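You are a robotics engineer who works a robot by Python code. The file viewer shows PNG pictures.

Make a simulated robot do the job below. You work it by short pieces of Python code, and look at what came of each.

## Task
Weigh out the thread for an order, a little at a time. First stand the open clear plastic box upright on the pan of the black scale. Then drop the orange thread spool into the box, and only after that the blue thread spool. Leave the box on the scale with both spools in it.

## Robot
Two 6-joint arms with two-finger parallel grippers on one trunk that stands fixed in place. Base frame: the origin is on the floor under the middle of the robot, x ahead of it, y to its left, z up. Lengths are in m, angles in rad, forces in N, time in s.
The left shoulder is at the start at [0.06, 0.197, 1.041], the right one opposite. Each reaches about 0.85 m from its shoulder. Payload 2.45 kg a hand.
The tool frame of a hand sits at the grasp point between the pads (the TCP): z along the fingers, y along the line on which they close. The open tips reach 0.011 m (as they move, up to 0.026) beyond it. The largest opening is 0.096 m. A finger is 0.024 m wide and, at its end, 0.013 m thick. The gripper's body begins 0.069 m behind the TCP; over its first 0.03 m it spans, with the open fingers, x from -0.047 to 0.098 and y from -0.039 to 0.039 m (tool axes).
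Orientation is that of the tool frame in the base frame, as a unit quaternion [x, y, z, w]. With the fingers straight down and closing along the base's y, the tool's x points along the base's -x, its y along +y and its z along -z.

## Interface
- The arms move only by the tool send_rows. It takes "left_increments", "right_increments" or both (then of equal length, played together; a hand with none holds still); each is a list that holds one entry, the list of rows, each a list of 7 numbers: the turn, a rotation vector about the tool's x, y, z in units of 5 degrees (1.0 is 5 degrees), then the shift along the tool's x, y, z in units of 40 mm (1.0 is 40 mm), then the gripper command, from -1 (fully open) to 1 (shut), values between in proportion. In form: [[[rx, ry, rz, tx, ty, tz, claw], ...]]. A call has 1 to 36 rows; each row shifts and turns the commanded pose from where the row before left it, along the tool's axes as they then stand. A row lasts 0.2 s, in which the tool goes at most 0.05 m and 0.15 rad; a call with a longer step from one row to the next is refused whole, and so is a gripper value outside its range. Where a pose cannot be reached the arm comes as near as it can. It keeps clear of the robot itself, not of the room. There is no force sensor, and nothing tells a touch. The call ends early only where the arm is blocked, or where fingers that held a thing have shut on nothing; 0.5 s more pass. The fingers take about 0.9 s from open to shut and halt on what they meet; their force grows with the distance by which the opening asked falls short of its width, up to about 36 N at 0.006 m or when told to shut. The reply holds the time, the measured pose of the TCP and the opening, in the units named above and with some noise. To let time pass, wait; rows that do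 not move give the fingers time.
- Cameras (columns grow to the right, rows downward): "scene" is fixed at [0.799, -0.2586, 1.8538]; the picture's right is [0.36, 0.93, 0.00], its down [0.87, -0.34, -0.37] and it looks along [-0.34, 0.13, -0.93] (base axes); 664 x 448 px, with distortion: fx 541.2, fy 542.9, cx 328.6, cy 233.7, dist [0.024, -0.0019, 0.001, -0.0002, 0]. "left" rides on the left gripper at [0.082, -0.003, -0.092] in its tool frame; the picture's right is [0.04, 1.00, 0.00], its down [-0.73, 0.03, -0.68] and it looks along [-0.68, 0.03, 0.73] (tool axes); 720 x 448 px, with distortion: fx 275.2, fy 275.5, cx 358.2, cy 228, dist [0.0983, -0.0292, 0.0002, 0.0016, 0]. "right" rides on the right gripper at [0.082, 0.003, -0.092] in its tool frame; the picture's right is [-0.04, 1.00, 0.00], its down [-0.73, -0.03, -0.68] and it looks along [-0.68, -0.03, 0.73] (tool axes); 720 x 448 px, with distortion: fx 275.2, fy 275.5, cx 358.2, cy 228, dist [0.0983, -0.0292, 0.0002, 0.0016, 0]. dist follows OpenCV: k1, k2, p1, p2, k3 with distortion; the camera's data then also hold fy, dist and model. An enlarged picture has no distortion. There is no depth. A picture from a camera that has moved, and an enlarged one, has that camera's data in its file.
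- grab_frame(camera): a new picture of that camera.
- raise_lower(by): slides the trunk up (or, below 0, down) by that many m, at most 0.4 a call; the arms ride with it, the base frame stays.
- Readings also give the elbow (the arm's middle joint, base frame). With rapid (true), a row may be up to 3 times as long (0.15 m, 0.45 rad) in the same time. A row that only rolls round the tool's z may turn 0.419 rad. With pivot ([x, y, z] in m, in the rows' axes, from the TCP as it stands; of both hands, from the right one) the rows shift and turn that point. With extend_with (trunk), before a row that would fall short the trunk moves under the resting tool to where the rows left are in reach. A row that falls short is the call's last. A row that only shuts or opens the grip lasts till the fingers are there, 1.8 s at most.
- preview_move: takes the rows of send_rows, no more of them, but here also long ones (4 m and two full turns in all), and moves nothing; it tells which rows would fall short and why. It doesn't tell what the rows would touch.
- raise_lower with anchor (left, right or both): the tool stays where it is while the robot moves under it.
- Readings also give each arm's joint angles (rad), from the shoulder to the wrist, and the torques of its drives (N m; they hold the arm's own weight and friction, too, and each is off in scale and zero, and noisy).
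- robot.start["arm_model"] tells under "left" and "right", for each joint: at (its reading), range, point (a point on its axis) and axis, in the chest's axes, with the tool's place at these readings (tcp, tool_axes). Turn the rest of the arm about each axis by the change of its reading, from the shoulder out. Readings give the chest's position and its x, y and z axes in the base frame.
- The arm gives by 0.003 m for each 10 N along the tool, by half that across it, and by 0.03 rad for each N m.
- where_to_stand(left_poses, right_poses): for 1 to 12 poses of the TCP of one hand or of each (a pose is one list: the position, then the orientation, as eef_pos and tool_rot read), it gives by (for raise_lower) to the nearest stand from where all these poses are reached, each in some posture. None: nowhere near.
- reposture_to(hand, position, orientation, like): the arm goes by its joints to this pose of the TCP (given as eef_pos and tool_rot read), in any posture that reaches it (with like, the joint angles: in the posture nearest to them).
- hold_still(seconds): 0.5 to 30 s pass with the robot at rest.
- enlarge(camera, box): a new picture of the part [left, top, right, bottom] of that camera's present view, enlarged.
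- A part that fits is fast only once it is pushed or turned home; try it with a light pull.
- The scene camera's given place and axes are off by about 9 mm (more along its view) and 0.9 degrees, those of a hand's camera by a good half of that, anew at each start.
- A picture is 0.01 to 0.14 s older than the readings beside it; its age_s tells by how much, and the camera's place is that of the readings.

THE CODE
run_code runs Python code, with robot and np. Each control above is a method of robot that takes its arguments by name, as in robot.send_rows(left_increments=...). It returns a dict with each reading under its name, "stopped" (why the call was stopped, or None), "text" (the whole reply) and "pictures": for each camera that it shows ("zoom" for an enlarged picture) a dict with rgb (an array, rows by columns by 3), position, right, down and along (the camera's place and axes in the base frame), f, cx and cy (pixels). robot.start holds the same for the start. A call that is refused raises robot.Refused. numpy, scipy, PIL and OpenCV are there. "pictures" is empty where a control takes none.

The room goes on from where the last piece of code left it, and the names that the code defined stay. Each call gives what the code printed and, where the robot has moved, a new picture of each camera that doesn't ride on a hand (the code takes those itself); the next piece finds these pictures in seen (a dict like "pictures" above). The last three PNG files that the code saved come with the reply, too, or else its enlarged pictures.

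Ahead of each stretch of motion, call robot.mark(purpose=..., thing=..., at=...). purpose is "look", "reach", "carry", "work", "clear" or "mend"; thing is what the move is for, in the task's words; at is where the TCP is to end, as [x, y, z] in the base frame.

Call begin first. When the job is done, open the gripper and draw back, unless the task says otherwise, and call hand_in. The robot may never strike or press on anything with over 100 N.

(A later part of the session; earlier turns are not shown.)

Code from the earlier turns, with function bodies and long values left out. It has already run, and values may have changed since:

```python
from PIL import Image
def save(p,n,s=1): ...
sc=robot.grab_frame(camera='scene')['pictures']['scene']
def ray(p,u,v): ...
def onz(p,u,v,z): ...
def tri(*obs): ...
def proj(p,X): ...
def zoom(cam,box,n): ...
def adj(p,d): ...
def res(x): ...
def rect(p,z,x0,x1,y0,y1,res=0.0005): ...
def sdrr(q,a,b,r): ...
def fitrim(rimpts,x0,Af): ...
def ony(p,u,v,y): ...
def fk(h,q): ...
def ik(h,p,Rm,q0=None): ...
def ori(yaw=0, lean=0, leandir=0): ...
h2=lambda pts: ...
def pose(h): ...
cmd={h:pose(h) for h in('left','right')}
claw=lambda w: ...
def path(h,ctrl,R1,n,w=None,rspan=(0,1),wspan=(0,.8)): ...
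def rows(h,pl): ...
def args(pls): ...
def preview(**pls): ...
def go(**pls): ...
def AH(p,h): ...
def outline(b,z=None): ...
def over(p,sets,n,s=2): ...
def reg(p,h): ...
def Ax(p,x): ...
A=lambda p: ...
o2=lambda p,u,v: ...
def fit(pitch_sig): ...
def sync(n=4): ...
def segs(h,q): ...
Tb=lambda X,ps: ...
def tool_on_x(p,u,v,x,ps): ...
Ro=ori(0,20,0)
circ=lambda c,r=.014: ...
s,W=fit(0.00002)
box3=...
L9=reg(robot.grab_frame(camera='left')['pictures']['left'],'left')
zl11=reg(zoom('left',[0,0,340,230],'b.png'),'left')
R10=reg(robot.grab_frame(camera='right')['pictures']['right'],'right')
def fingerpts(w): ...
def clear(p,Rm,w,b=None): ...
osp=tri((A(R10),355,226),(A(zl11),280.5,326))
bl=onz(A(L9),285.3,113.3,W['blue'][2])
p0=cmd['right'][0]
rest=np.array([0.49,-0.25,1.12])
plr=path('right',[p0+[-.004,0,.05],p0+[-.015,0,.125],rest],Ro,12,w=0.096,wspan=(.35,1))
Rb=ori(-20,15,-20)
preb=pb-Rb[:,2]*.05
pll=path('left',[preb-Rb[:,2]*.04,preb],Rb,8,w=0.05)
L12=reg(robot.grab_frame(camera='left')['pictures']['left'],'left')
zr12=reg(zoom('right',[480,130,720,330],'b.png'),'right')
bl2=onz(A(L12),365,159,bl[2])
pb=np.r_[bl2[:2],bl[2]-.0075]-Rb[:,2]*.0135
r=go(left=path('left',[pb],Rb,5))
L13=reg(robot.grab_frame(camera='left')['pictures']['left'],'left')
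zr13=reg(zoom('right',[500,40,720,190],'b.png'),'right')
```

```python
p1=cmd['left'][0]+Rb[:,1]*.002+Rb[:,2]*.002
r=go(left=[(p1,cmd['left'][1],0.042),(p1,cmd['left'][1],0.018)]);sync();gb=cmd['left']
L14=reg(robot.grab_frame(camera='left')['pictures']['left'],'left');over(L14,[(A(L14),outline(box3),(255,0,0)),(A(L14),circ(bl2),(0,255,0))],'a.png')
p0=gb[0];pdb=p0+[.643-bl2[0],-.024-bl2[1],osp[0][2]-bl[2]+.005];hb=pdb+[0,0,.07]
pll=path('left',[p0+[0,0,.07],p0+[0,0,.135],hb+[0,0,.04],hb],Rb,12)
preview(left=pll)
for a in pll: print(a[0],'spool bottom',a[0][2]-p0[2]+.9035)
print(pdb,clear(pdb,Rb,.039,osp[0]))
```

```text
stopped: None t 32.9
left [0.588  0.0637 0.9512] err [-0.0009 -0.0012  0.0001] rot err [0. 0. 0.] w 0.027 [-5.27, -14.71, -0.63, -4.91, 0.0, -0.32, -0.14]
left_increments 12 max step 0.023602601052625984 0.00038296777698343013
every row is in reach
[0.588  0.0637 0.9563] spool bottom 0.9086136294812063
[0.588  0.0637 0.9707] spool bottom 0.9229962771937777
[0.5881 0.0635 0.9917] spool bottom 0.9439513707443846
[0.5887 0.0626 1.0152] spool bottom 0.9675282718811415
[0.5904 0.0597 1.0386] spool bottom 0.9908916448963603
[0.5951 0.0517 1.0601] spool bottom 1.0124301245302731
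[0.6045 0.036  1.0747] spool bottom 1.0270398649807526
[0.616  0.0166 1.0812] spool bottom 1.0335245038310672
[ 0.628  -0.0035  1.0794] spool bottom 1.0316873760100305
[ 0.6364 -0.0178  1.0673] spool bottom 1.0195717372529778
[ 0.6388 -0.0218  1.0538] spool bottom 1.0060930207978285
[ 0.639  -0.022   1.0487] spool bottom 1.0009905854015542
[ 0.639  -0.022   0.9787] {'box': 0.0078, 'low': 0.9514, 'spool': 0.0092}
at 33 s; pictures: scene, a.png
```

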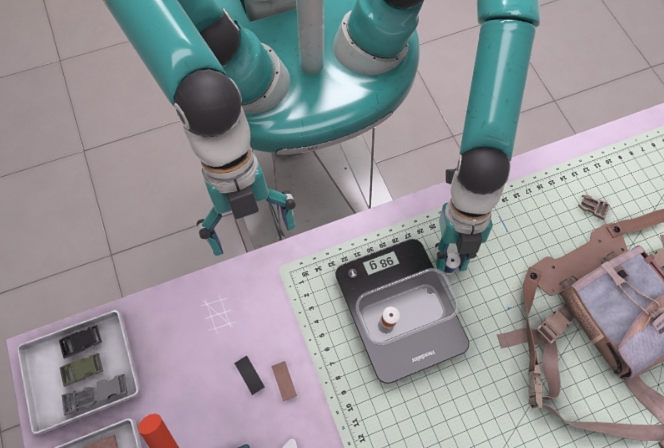

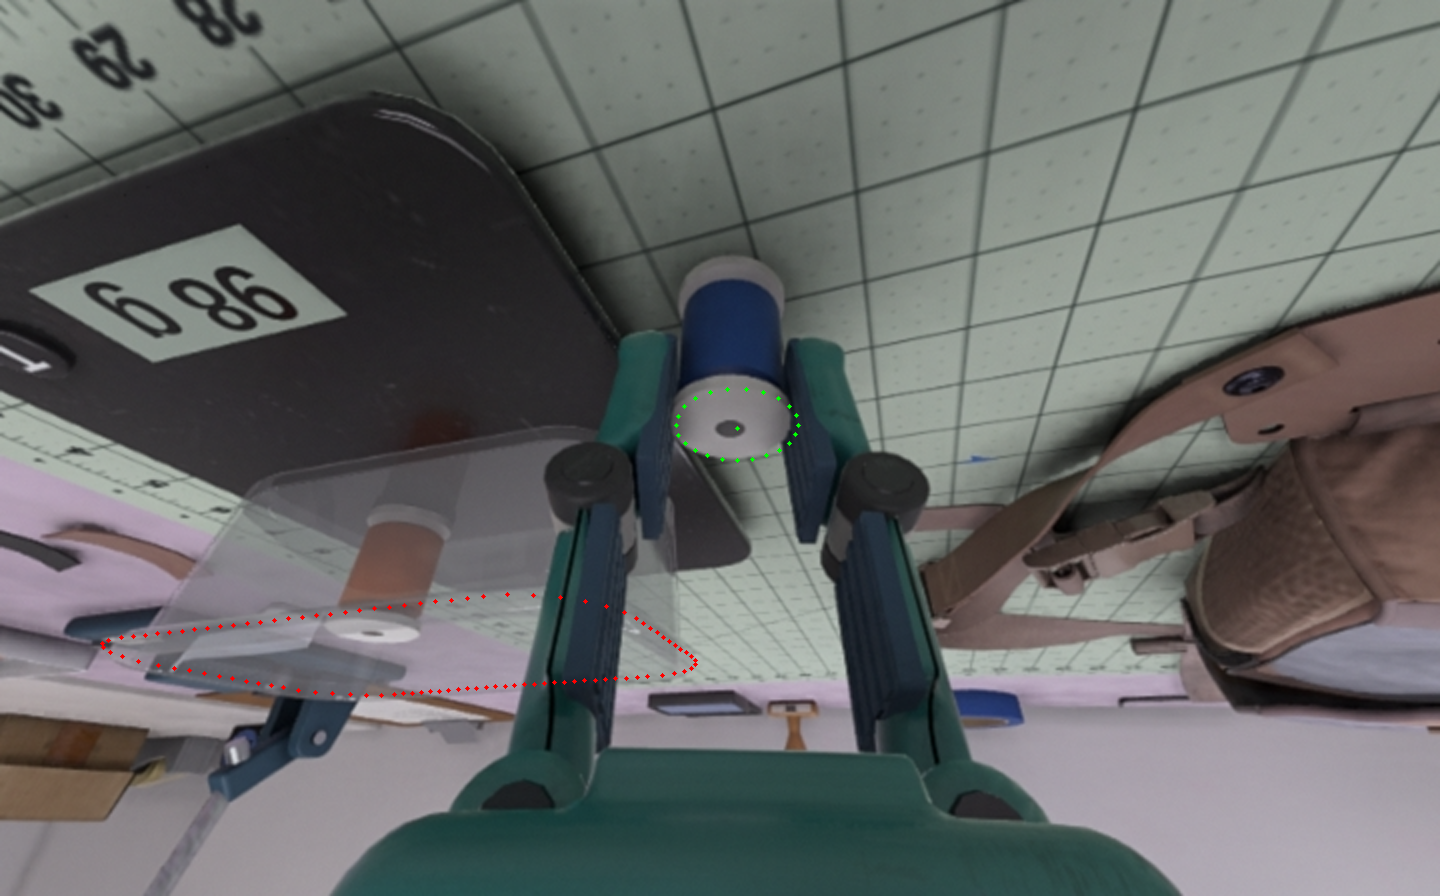

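```python
hb=pdb+[0,0,.062]
pll=path('left',[p0+[0,0,.07],p0+[0,0,.125],hb+[0,0,.035],hb],Rb,11)
robot.mark(purpose='carry',thing='blue thread spool',at=[float(x) for x in pdb])
r=go(left=pll);sync()
L15=reg(robot.grab_frame(camera='left')['pictures']['left'],'left');over(L15,[(A(L15),outline(box3),(255,0,0)),(A(L15),circ(osp[0]),(0,255,0))],'a.png')
```

```text
stopped: None t 35.5
left [ 0.6401 -0.0217  1.0383] err [ 0.0011  0.0003 -0.0024] rot err [ 0.005  -0.0016  0.0012] w 0.027 [-5.71, -17.02, -0.96, -5.62, 0.06, -0.32, -0.22]
at 36 s; pictures: scene, a.png
```

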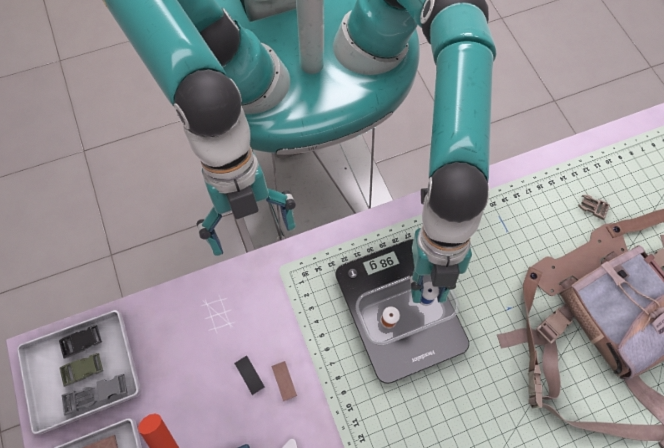

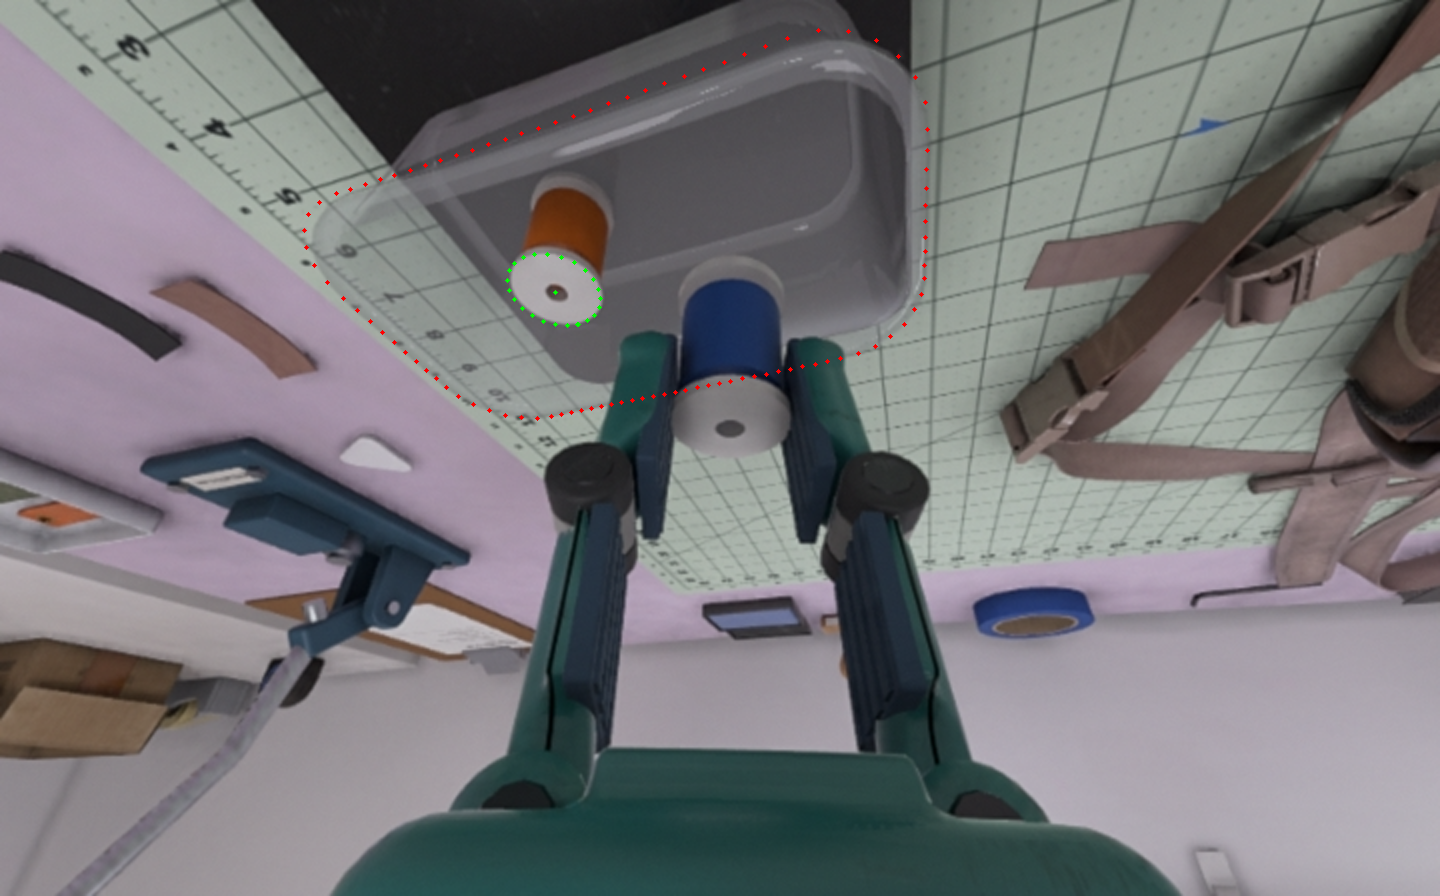

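```python
pdb=pdb+[-.0005,-.0005,0]
robot.mark(purpose='carry',thing='blue thread spool',at=[float(x) for x in pdb])
r=go(left=path('left',[pdb],Rb,6));sync()
z=zoom('right',[480,40,720,200],'a.png')
assert r['stopped'] is None
robot.mark(purpose='clear',thing='blue thread spool',at=[float(x) for x in pdb])
r=go(left=[(*cmd['left'],0.037)]);sync()
z=zoom('right',[480,40,720,200],'b.png')
L16=reg(robot.grab_frame(camera='left')['pictures']['left'],'left');save(L16,'c.png',2)
```

```text
stopped: None t 37.2
left [ 0.6374 -0.0221  0.9799] err [-0.0011  0.0004  0.0012] rot err [ 0.0002 -0.001  -0.0077] w 0.027 [-6.02, -16.51, -0.35, -5.87, 0.08, -0.25, -0.25]
stopped: None t 37.9
left [ 0.6366 -0.023   0.9809] err [-0.0008 -0.0009  0.001 ] rot err [ 0.0004  0.002  -0.    ] w 0.0369 [-6.18, -16.75, -0.67, -5.26, -0.01, -0.35, -0.16]
at 38 s; pictures: scene, a.png, b.png, c.png
```

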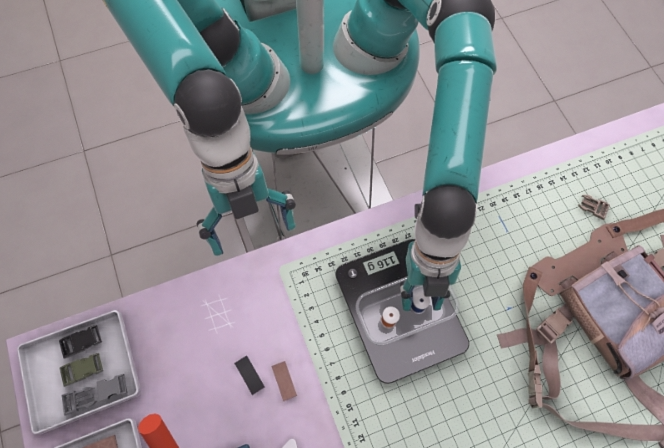

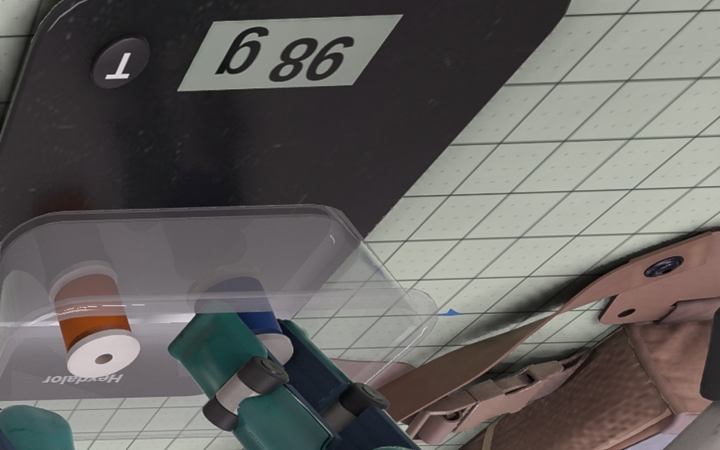

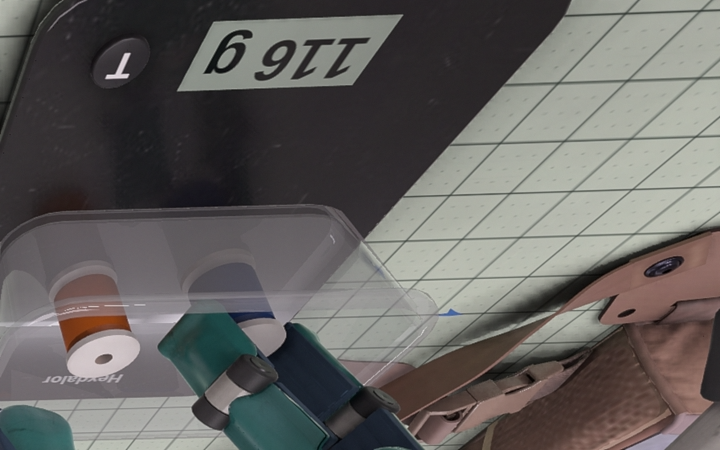

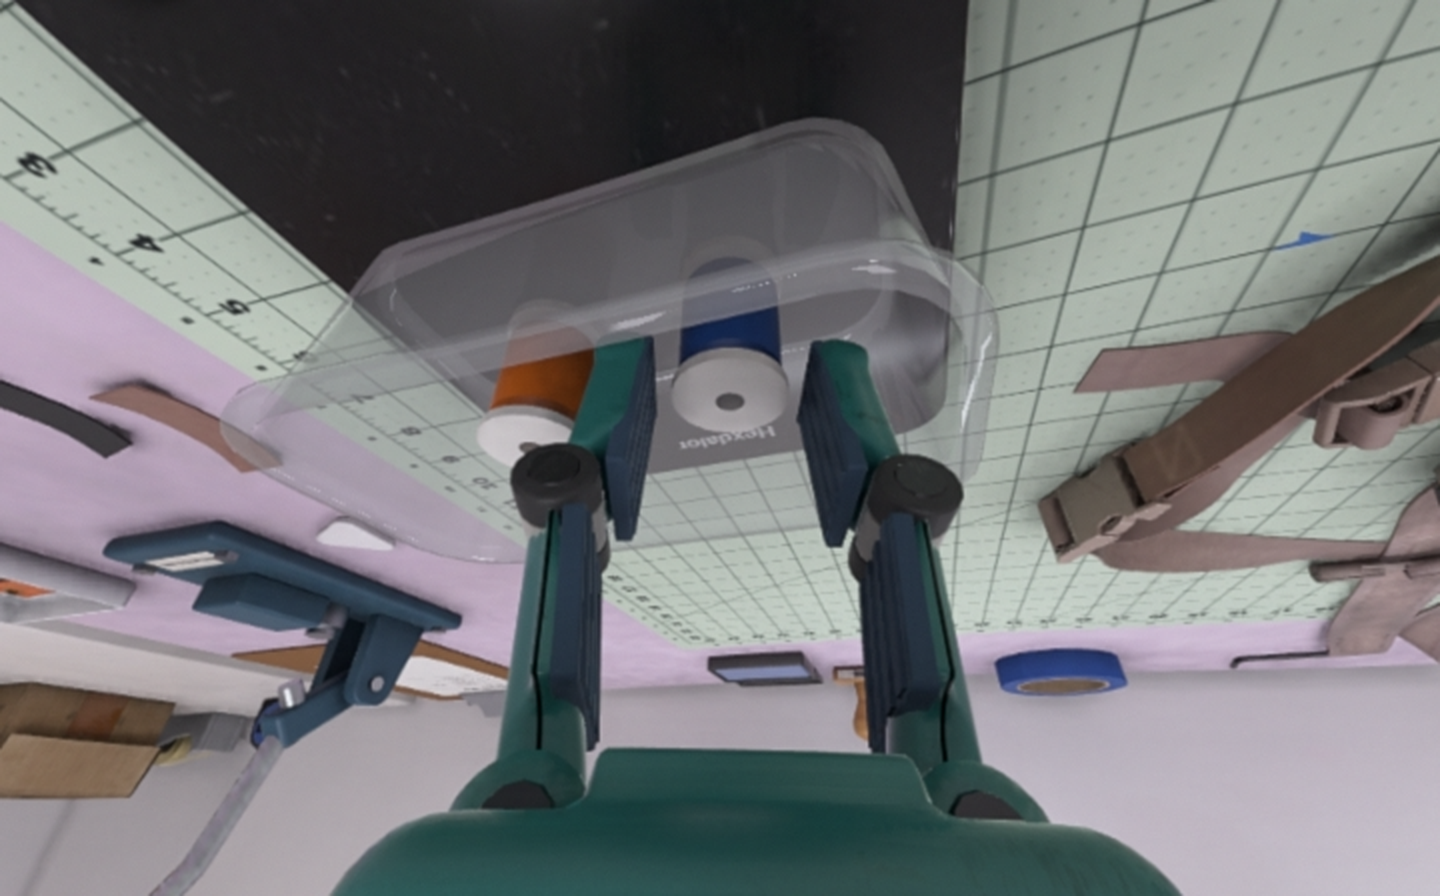

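```python
p0=cmd['left'][0];restl=np.array([0.51,0.10,1.13])
pll=path('left',[p0+[0,0,.05],p0+[-.008,0,.115],restl],Rb,11,w=0.096,wspan=(.35,1))
preview(left=pll)
robot.mark(purpose='clear',thing='blue thread spool',at=[float(x) for x in restl])
r=go(left=pll)
z=zoom('scene',[320,225,500,395],'a.png');save(z,'a.png',2)
e=robot.grab_frame(camera='scene')['pictures']['scene']
Image.fromarray(np.hstack([sc['rgb'],e['rgb']]).astype('uint8')).save('b.png')
```

```text
left_increments 11 max step 0.029637146529284605 0.0009033268659541287
every row is in reach
stopped: None t 40.6
left [0.5094 0.1004 1.1289] err [-0.0006  0.0004 -0.0011] rot err [-0.0022  0.0014 -0.0021] w 0.0955 [-4.48, -10.49, -0.91, -5.16, -0.02, -0.36, -0.15]
at 41 s; pictures: scene, a.png, b.png
```

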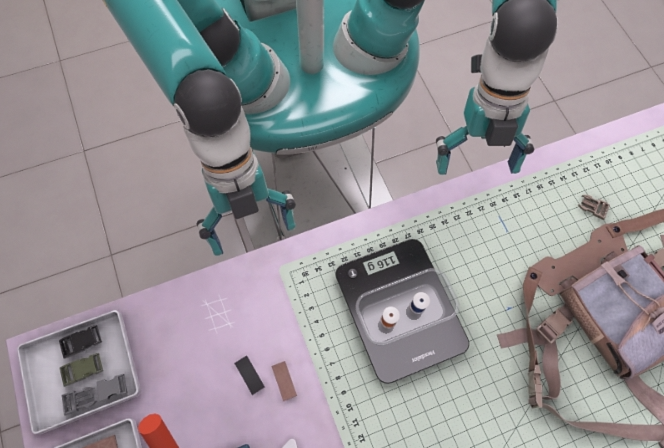

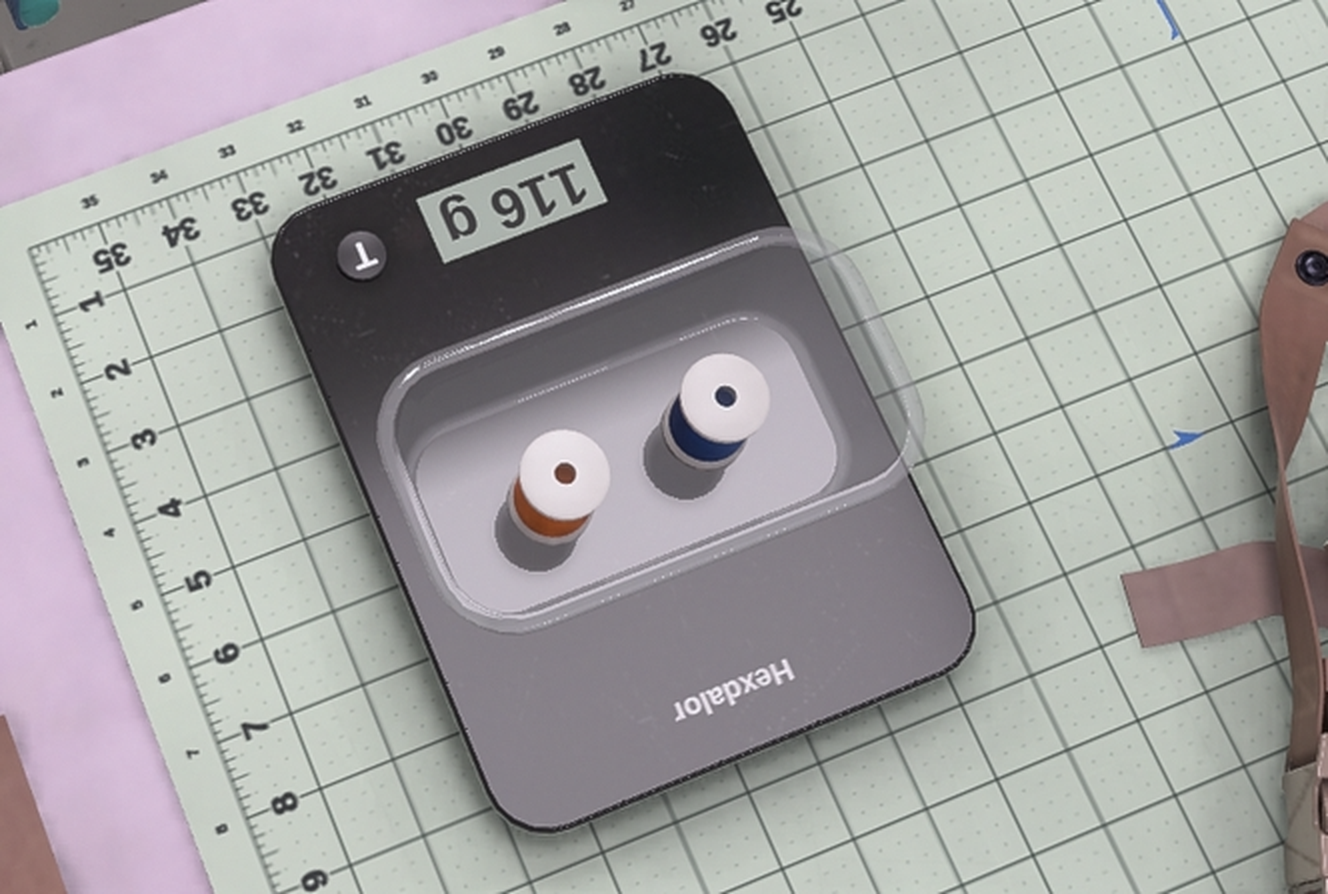

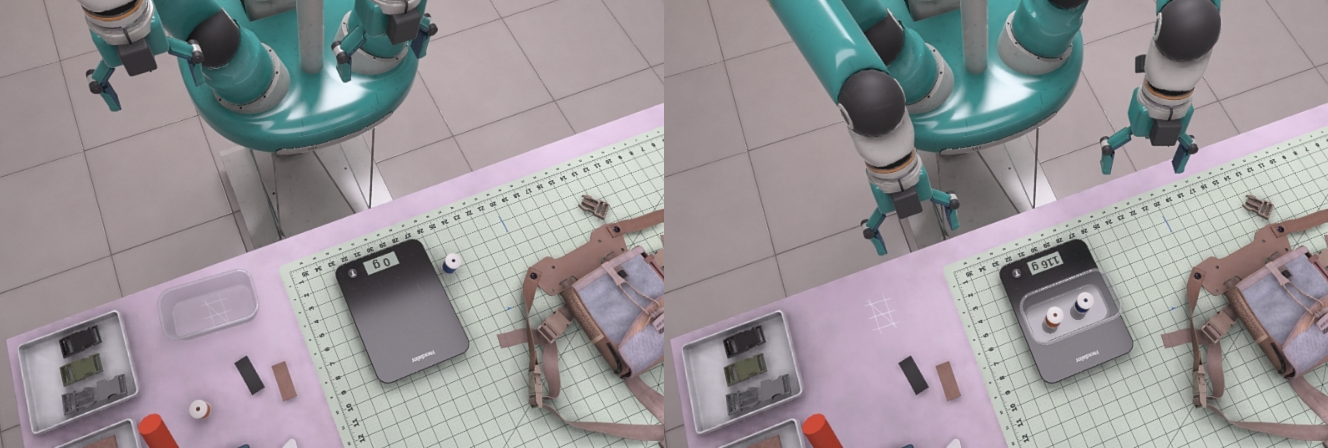

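Request:
hand_in()

```text
Handed in.
```

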